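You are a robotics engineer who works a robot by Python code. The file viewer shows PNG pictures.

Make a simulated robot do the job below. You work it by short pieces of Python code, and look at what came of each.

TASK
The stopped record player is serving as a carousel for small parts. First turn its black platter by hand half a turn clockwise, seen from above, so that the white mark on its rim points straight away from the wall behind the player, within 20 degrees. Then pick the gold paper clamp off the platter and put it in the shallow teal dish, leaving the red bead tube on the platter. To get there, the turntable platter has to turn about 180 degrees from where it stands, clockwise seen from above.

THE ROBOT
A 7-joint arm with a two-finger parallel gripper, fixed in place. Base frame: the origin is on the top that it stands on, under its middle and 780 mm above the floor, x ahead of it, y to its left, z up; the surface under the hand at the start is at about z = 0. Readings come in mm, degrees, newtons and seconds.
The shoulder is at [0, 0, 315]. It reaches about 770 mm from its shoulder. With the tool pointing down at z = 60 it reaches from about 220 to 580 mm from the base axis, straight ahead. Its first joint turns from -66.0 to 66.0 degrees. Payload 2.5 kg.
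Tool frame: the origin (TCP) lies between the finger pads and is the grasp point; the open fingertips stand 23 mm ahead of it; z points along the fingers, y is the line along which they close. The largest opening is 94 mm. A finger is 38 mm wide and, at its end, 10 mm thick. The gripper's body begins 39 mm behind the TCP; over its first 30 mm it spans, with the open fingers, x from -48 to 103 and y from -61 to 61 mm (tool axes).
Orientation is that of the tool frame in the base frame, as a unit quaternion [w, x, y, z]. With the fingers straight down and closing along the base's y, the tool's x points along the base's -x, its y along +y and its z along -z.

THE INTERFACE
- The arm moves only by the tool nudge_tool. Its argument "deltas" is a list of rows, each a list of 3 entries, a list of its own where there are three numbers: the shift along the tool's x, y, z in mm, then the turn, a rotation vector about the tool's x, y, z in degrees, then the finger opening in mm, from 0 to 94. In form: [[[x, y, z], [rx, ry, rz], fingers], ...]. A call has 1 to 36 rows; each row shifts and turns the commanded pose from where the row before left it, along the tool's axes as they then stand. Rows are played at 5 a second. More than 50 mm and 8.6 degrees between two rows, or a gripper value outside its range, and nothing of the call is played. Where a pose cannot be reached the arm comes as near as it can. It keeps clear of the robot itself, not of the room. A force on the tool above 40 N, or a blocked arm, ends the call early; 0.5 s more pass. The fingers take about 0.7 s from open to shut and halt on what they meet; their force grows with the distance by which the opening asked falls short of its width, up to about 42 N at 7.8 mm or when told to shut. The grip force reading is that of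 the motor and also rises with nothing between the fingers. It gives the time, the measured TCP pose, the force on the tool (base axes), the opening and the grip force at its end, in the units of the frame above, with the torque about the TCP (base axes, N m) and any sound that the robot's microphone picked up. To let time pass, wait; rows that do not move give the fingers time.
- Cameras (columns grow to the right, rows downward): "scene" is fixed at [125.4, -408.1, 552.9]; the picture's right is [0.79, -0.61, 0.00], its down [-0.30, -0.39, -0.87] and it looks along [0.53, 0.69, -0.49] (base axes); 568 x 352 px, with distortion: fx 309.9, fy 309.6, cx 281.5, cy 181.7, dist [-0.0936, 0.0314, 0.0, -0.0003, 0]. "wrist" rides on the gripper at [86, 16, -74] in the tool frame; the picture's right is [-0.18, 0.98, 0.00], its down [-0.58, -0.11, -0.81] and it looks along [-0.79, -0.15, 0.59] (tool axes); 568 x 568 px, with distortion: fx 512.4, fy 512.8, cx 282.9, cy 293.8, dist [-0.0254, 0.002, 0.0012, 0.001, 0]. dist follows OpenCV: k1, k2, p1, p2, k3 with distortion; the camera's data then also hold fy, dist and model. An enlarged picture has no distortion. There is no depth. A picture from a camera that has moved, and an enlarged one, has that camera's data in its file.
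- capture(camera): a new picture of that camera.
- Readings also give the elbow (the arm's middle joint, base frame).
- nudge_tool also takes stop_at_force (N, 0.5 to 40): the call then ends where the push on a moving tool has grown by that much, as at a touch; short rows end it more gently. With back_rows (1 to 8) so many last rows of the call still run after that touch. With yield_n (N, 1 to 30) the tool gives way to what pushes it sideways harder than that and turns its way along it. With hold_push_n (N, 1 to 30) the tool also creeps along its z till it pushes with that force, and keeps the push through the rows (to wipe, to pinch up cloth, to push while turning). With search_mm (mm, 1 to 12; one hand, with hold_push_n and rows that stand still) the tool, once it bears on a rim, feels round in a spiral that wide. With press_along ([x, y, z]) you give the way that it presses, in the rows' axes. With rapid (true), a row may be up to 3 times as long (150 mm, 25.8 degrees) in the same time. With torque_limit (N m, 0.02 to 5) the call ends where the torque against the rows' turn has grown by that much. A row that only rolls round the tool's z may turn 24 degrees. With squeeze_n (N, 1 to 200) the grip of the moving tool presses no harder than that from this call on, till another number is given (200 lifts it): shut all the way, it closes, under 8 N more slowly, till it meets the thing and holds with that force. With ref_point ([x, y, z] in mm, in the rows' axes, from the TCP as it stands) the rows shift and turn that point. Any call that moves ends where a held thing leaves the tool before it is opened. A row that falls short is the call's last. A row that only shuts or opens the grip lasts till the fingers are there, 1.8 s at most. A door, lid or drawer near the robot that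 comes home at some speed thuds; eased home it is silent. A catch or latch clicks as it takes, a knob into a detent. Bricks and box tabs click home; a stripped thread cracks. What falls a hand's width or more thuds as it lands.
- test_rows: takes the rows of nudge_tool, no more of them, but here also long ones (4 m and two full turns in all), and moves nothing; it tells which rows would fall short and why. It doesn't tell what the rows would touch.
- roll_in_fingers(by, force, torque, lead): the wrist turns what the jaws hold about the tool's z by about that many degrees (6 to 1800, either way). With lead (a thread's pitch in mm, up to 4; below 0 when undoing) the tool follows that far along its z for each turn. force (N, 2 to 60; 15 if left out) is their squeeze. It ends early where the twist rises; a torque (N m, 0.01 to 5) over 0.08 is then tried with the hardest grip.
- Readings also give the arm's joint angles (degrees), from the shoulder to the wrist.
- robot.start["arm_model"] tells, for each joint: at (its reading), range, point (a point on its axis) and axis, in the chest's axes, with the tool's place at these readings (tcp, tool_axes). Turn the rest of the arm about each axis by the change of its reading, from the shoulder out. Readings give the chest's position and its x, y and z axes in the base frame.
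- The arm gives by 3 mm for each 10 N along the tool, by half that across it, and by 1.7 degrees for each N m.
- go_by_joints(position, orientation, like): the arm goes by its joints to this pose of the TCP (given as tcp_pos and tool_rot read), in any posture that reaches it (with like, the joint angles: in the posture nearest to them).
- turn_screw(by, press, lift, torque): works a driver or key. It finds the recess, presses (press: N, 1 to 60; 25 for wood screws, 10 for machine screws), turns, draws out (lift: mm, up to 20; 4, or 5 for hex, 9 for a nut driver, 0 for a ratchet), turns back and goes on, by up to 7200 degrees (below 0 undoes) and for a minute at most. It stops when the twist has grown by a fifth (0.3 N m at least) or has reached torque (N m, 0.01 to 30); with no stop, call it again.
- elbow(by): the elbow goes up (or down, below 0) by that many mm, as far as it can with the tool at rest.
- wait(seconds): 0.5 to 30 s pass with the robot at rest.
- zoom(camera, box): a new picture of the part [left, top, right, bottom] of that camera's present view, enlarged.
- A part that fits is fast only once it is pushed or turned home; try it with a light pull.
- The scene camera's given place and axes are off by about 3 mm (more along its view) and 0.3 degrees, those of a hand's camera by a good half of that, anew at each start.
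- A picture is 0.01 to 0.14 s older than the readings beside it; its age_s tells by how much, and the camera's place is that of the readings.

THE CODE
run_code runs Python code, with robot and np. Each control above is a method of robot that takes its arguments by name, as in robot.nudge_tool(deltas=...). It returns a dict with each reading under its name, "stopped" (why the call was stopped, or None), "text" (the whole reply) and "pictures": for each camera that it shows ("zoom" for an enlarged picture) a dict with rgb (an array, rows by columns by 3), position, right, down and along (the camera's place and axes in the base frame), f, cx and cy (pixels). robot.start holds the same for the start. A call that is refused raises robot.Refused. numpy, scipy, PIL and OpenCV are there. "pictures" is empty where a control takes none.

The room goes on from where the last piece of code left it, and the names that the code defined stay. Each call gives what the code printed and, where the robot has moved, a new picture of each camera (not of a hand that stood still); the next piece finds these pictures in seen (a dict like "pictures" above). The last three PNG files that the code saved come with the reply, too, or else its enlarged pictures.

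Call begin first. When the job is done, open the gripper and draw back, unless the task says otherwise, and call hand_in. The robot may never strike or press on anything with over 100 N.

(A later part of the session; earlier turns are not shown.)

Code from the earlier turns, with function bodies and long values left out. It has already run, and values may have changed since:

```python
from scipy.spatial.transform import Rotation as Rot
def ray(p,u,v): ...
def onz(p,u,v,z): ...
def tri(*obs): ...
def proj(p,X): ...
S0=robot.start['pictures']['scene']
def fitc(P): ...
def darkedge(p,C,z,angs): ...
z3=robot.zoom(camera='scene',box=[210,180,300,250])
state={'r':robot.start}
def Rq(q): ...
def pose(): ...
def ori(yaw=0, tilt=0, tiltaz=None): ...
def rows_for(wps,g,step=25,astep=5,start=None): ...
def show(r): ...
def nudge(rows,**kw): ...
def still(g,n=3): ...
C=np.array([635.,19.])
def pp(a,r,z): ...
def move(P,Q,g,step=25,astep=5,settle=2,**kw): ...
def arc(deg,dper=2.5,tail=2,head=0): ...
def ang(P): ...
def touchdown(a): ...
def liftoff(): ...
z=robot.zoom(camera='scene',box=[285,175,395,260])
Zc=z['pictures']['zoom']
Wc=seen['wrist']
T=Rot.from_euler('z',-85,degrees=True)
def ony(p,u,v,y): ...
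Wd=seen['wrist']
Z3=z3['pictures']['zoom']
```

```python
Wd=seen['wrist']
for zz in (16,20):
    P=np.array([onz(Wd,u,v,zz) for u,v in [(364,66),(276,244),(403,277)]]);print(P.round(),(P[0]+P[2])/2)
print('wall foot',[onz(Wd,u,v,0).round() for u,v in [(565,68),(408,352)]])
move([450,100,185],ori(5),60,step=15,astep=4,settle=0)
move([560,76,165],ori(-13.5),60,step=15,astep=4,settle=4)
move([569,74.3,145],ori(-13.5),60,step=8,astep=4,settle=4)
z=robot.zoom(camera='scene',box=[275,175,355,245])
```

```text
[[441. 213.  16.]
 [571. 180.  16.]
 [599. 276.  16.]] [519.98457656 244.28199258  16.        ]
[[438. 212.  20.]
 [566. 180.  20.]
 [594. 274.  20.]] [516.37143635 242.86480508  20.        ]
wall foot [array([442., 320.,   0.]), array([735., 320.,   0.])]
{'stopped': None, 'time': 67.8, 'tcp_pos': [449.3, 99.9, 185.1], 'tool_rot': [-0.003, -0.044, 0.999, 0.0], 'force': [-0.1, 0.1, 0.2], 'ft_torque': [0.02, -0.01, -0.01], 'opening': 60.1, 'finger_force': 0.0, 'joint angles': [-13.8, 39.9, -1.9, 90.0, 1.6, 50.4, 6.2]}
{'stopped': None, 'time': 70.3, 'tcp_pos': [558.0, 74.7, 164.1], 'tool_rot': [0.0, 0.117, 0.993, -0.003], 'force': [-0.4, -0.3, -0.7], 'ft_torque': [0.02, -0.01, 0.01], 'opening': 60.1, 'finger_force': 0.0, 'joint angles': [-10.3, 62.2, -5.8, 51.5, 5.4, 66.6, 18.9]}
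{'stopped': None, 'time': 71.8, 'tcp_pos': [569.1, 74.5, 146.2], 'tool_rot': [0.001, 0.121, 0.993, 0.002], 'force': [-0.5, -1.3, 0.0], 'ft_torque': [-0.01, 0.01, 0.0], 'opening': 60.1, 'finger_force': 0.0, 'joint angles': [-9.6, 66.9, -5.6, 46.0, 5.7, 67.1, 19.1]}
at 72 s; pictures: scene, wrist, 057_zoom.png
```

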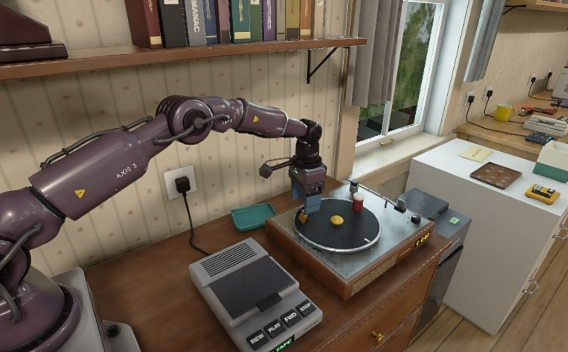

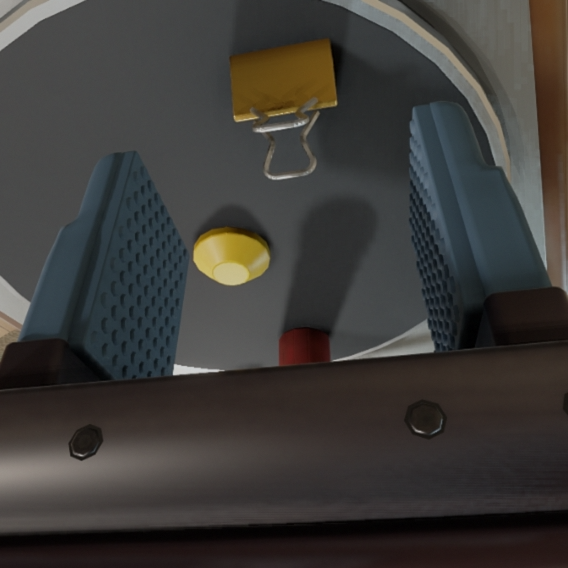

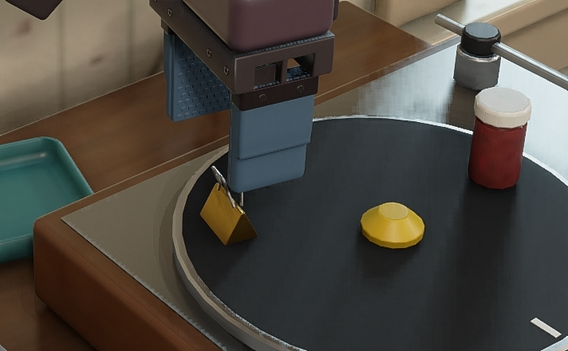

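```python
Wc=seen['wrist']
a,b=onz(Wc,230,56,73),onz(Wc,330,39,73);c,d=onz(Wc,234,122,90),onz(Wc,337,105,90)
print(a,b,c,d,(c+d)/2,np.degrees(np.arctan2(*(b-a)[1::-1])),np.degrees(np.arctan2(*(d-c)[1::-1])))
move([569.5,74.3,112],ori(-13.5),56,step=5,settle=2,stop_at_force=3)
if not state['r']['stopped']:
    move([569.5,74.3,99],ori(-13.5),56,step=2.5,settle=3,stop_at_force=3)
z=robot.zoom(camera='scene',box=[275,175,355,245])
```

```text
[557.06947717  62.675292    73.        ] [564.77646798  91.80462604  73.        ] [567.79501031  59.17560821  90.        ] [575.24160823  88.98609359  90.        ] [571.51830927  74.0808509   90.        ] 75.18034942767156 75.97465307111779
{'stopped': None, 'time': 73.8, 'tcp_pos': [571.4, 74.5, 111.9], 'tool_rot': [0.001, 0.116, 0.993, 0.001], 'force': [0.8, 0.5, -0.2], 'ft_torque': [0.0, 0.01, 0.0], 'opening': 56.1, 'finger_force': 0.1, 'joint angles': [-9.5, 71.4, -5.4, 43.8, 5.7, 64.8, 18.7]}
{'stopped': None, 'time': 75.8, 'tcp_pos': [570.3, 74.9, 99.4], 'tool_rot': [0.0, 0.116, 0.993, -0.002], 'force': [0.5, -0.9, -0.1], 'ft_torque': [0.0, 0.02, 0.01], 'opening': 56.1, 'finger_force': 0.1, 'joint angles': [-9.6, 72.6, -5.5, 43.8, 5.6, 63.9, 18.9]}
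at 76 s; pictures: scene, wrist, 061_zoom.png
```

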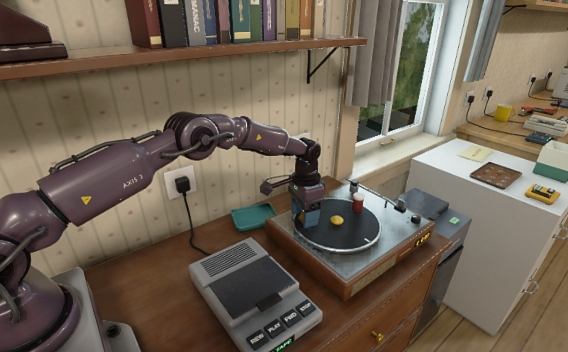

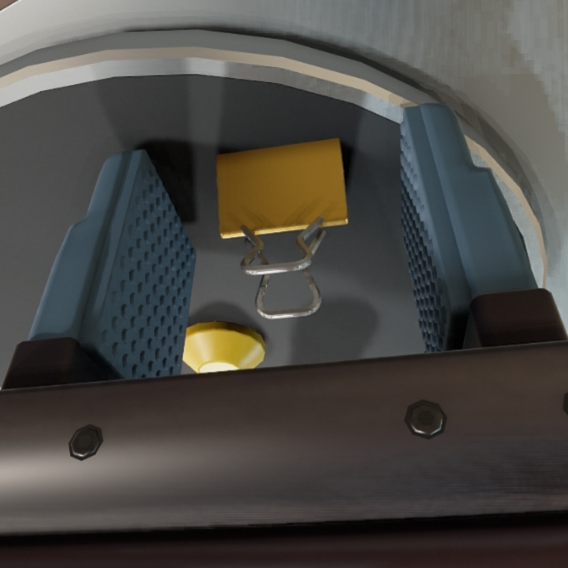

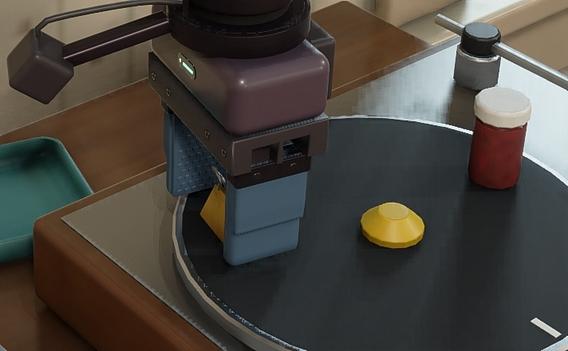

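```python
nudge([[[0,0,1.0],[0,0,0],48],[[0,0,0],[0,0,0],40]]+still(40,2),squeeze_n=10)
r=nudge(still(0,6),squeeze_n=10)
zg=r['tcp_pos'][2]
if 24<r['opening']<34:
    nudge([[[0,0,-2],[0,0,0],0]]*3+[[[0,0,-6],[0,0,0],0]]*4+still(0,3))
z=robot.zoom(camera='scene',box=[275,175,355,245])
```

```text
{'stopped': None, 'time': 77.3, 'tcp_pos': [569.4, 75.4, 99.7], 'tool_rot': [-0.001, 0.116, 0.993, -0.002], 'force': [0.0, 0.3, 0.3], 'ft_torque': [-0.03, 0.0, 0.02], 'opening': 40.5, 'finger_force': 0.0, 'joint angles': [-9.7, 72.5, -5.5, 44.2, 5.6, 63.6, 18.9]}
{'stopped': None, 'time': 79.5, 'tcp_pos': [569.4, 75.4, 99.6], 'tool_rot': [-0.001, 0.116, 0.993, -0.002], 'force': [-0.4, 0.2, 0.0], 'ft_torque': [0.0, -0.04, -0.01], 'opening': 29.3, 'finger_force': 11.1, 'joint angles': [-9.7, 72.5, -5.5, 44.2, 5.6, 63.6, 18.9]}
{'stopped': None, 'time': 81.6, 'tcp_pos': [569.9, 74.1, 128.9], 'tool_rot': [0.0, 0.116, 0.993, -0.002], 'force': [0.6, 0.3, -1.1], 'ft_torque': [-0.02, -0.01, 0.01], 'opening': 29.3, 'finger_force': 11.3, 'joint angles': [-9.7, 69.1, -5.6, 45.0, 5.4, 66.2, 18.9]}
at 82 s; pictures: scene, wrist, 066_zoom.png
```

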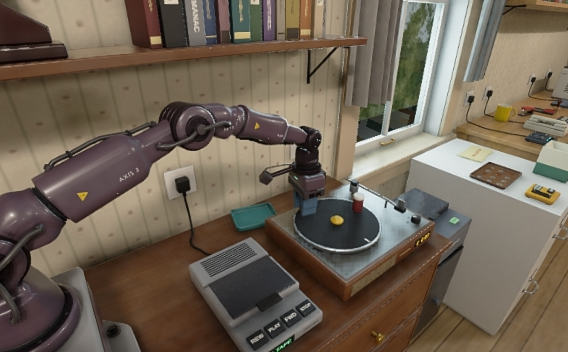

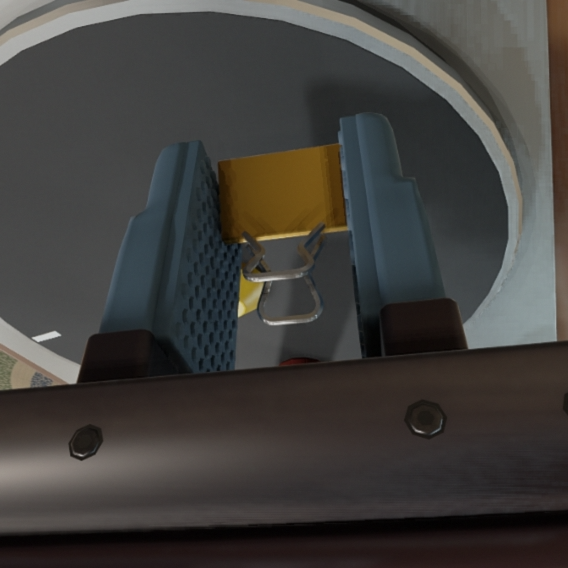

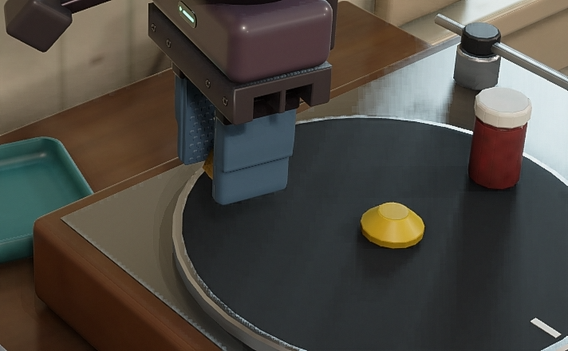

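```python
rows=rows_for([([550,150,120],ori(0)),([530,205,105],ori(0))],0,step=10,astep=3)+still(0,3)
print(robot.test_rows(deltas=rows)['text'])
r=nudge(rows,stop_at_force=6);print(r['elbow'])
if not r['stopped']:
    r=move([518,238,85],ori(0),0,step=5,settle=3,stop_at_force=4);print(r['elbow'])
z=robot.zoom(camera='scene',box=[200,150,320,250])
```

```text
every row is in reach
{'stopped': None, 'time': 88.0, 'tcp_pos': [530.0, 206.1, 104.8], 'tool_rot': [0.001, 0.0, 1.0, 0.0], 'force': [-0.3, -0.3, -0.5], 'ft_torque': [0.02, -0.01, -0.02], 'opening': 29.3, 'finger_force': 11.1, 'joint angles': [-22.6, 69.8, -3.1, 48.4, 3.1, 61.8, 20.1]}
[268.3, 112.2, 390.1]
{'stopped': None, 'time': 90.3, 'tcp_pos': [518.6, 236.8, 85.6], 'tool_rot': [0.001, 0.0, 1.0, 0.0], 'force': [0.1, -0.1, 0.3], 'ft_torque': [0.0, -0.01, -0.03], 'opening': 29.3, 'finger_force': 11.5, 'joint angles': [-25.9, 72.6, -3.1, 46.7, 3.2, 60.8, 23.6]}
[263.3, 125.5, 379.1]
at 90 s; pictures: scene, wrist, 071_zoom.png
```

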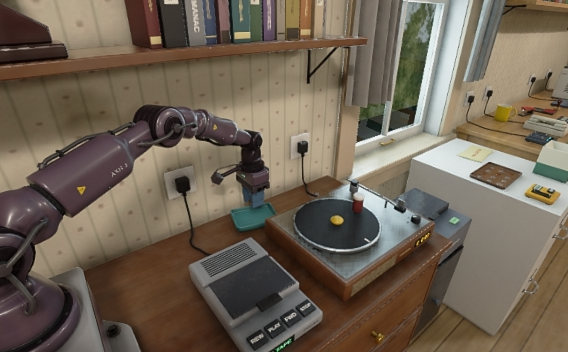

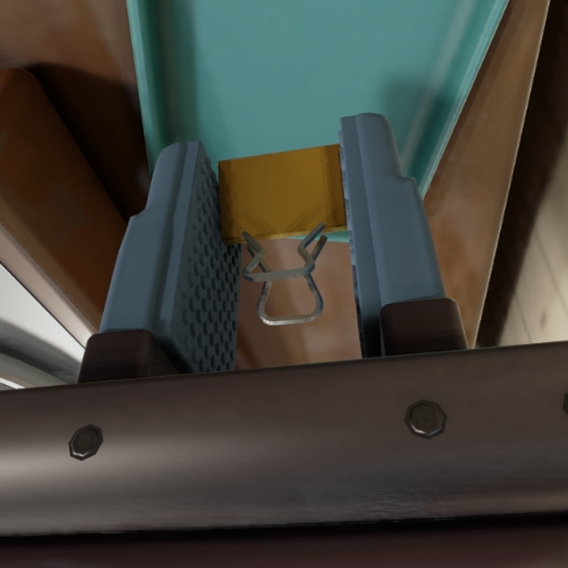

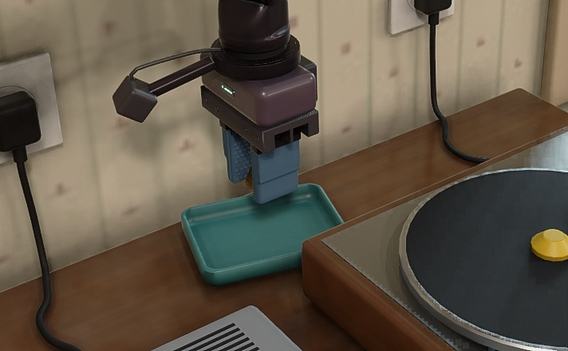

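```python
r=move([518,241,42],ori(0),0,step=5,settle=3,stop_at_force=3)
if not r['stopped']:
    r=nudge([[[0,0,0.8],[0,0,0],0]]*22,stop_at_force=2)
r=robot.wait(seconds=0.6);state['r']=r;show(r)
z=robot.zoom(camera='scene',box=[210,170,300,245])
```

```text
{'stopped': None, 'time': 93.0, 'tcp_pos': [516.3, 241.9, 41.9], 'tool_rot': [0.001, 0.0, 1.0, 0.0], 'force': [-0.5, 0.1, -0.2], 'ft_torque': [0.02, 0.01, -0.01], 'opening': 29.3, 'finger_force': 11.1, 'joint angles': [-26.2, 79.4, -3.0, 41.7, 3.2, 59.0, 24.2]}
{'stopped': "stopped in row 17: the force on the tool changed by as much as was asked; the commanded pose now lies on the row's line, as far along as the tool got", 'time': 96.9, 'tcp_pos': [517.1, 242.5, 30.5], 'tool_rot': [0.001, 0.0, 1.0, 0.0], 'force': [0.3, 0.9, 0.7], 'ft_torque': [0.0, 0.01, 0.01], 'opening': 29.3, 'finger_force': 11.0, 'joint angles': [-26.2, 81.2, -2.9, 40.1, 3.2, 58.8, 24.2]}
{'stopped': None, 'time': 97.5, 'tcp_pos': [517.0, 242.5, 30.5], 'tool_rot': [0.001, 0.0, 1.0, 0.0], 'force': [0.5, 0.3, 0.3], 'ft_torque': [-0.03, -0.02, -0.03], 'opening': 29.3, 'finger_force': 10.7, 'joint angles': [-26.2, 81.2, -2.9, 40.1, 3.2, 58.7, 24.2]}
at 98 s; pictures: scene, wrist, 076_zoom.png
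```

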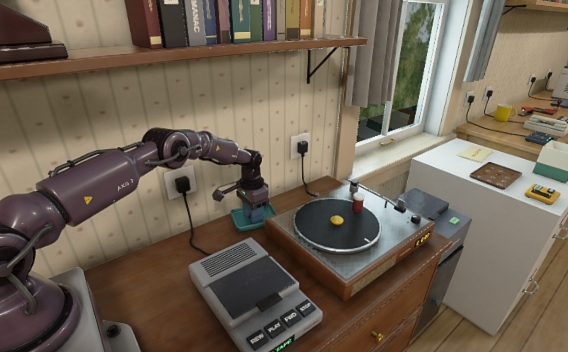

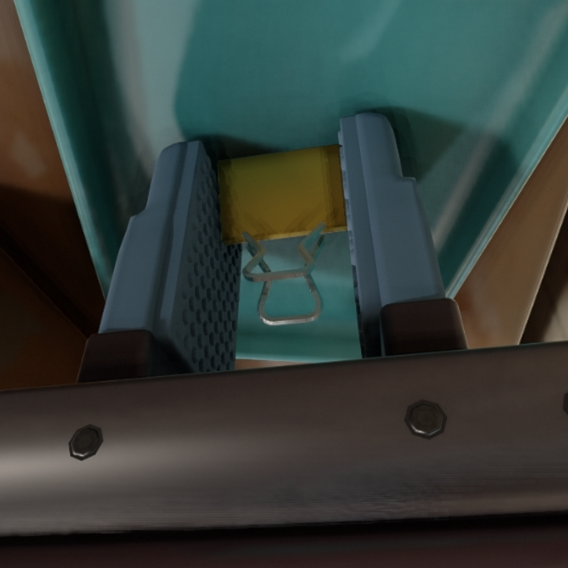

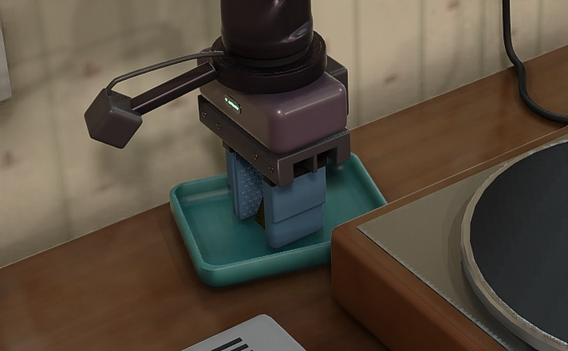

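```python
r=nudge(still(35,2)+still(42,4))
r=nudge([[[0,0,-3],[0,0,0],42]]*4+[[[0,0,-7],[0,0,0],42]]*8+still(42,3),stop_at_force=5)
z=robot.zoom(camera='scene',box=[210,170,300,245])
```

```text
{'stopped': None, 'time': 99.3, 'tcp_pos': [516.6, 242.9, 30.4], 'tool_rot': [-0.002, 0.001, 1.0, 0.001], 'force': [0.4, -0.2, 0.2], 'ft_torque': [0.02, -0.03, 0.0], 'opening': 42.1, 'finger_force': 0.0, 'joint angles': [-26.1, 81.3, -2.8, 40.0, 3.3, 58.9, 24.1]}
{'stopped': None, 'time': 103.2, 'tcp_pos': [518.3, 242.5, 98.3], 'tool_rot': [-0.002, 0.001, 1.0, 0.001], 'force': [-0.3, 0.5, -0.7], 'ft_torque': [0.02, 0.0, -0.02], 'opening': 42.1, 'finger_force': 0.0, 'joint angles': [-26.2, 71.6, -2.8, 46.0, 3.2, 62.6, 23.9]}
at 103 s; pictures: scene, wrist, 080_zoom.png
```

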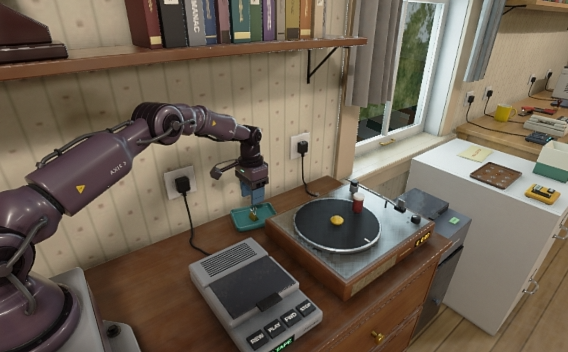

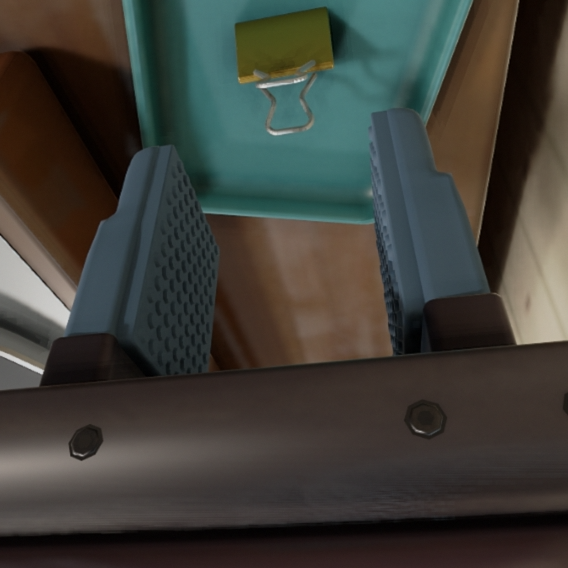

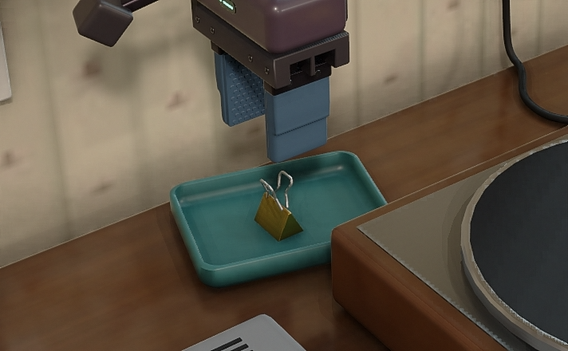

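```python
nudge(rows_for([([525,200,115],ori(0)),([525,120,150],ori(0))],42,step=12)+still(42,1))
move([417,70,238],ori(0),94,step=15,settle=4)
r=robot.wait(seconds=2);state['r']=r
z=robot.zoom(camera='scene',box=[220,150,450,310])
z2=robot.zoom(camera='scene',box=[285,175,395,260])
print('mark',ang(onz(z2['pictures']['zoom'],393,267,73)))
```

```text
{'stopped': None, 'time': 105.9, 'tcp_pos': [524.3, 119.8, 149.6], 'tool_rot': [-0.002, 0.001, 1.0, 0.001], 'force': [0.1, -0.4, -0.7], 'ft_torque': [0.01, 0.01, 0.0], 'opening': 42.1, 'finger_force': 0.0, 'joint angles': [-14.4, 57.2, -2.7, 64.3, 2.9, 58.6, 11.5]}
{'stopped': None, 'time': 108.8, 'tcp_pos': [415.9, 70.5, 240.5], 'tool_rot': [0.002, 0.001, 1.0, -0.001], 'force': [-0.7, -0.1, 0.3], 'ft_torque': [0.02, -0.01, 0.02], 'opening': 93.8, 'finger_force': 0.1, 'joint angles': [-12.6, 27.9, -3.7, 98.9, 1.8, 53.0, 8.4]}
mark (-89.7, 99.6)
at 111 s; pictures: scene, wrist, 085_zoom.png, 086_zoom.png
```

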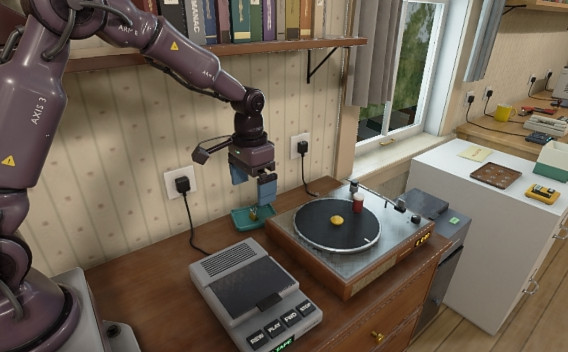

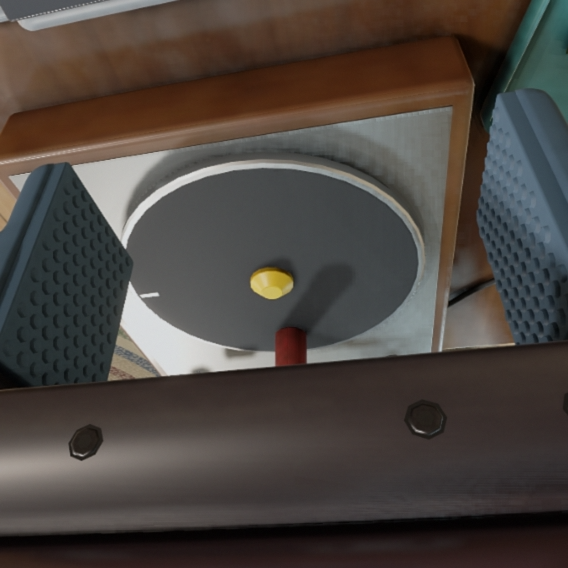

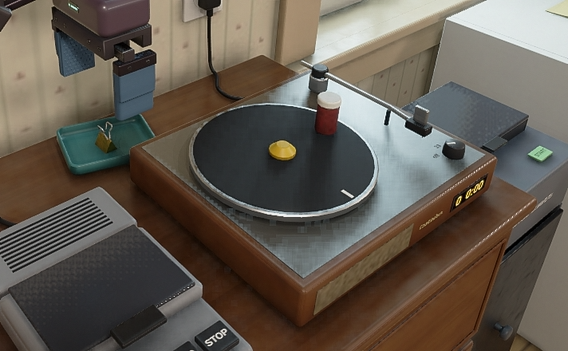

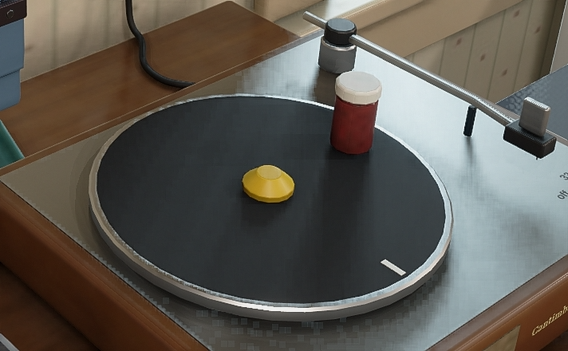

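Request:
hand_in()

```text
Handed in.
```

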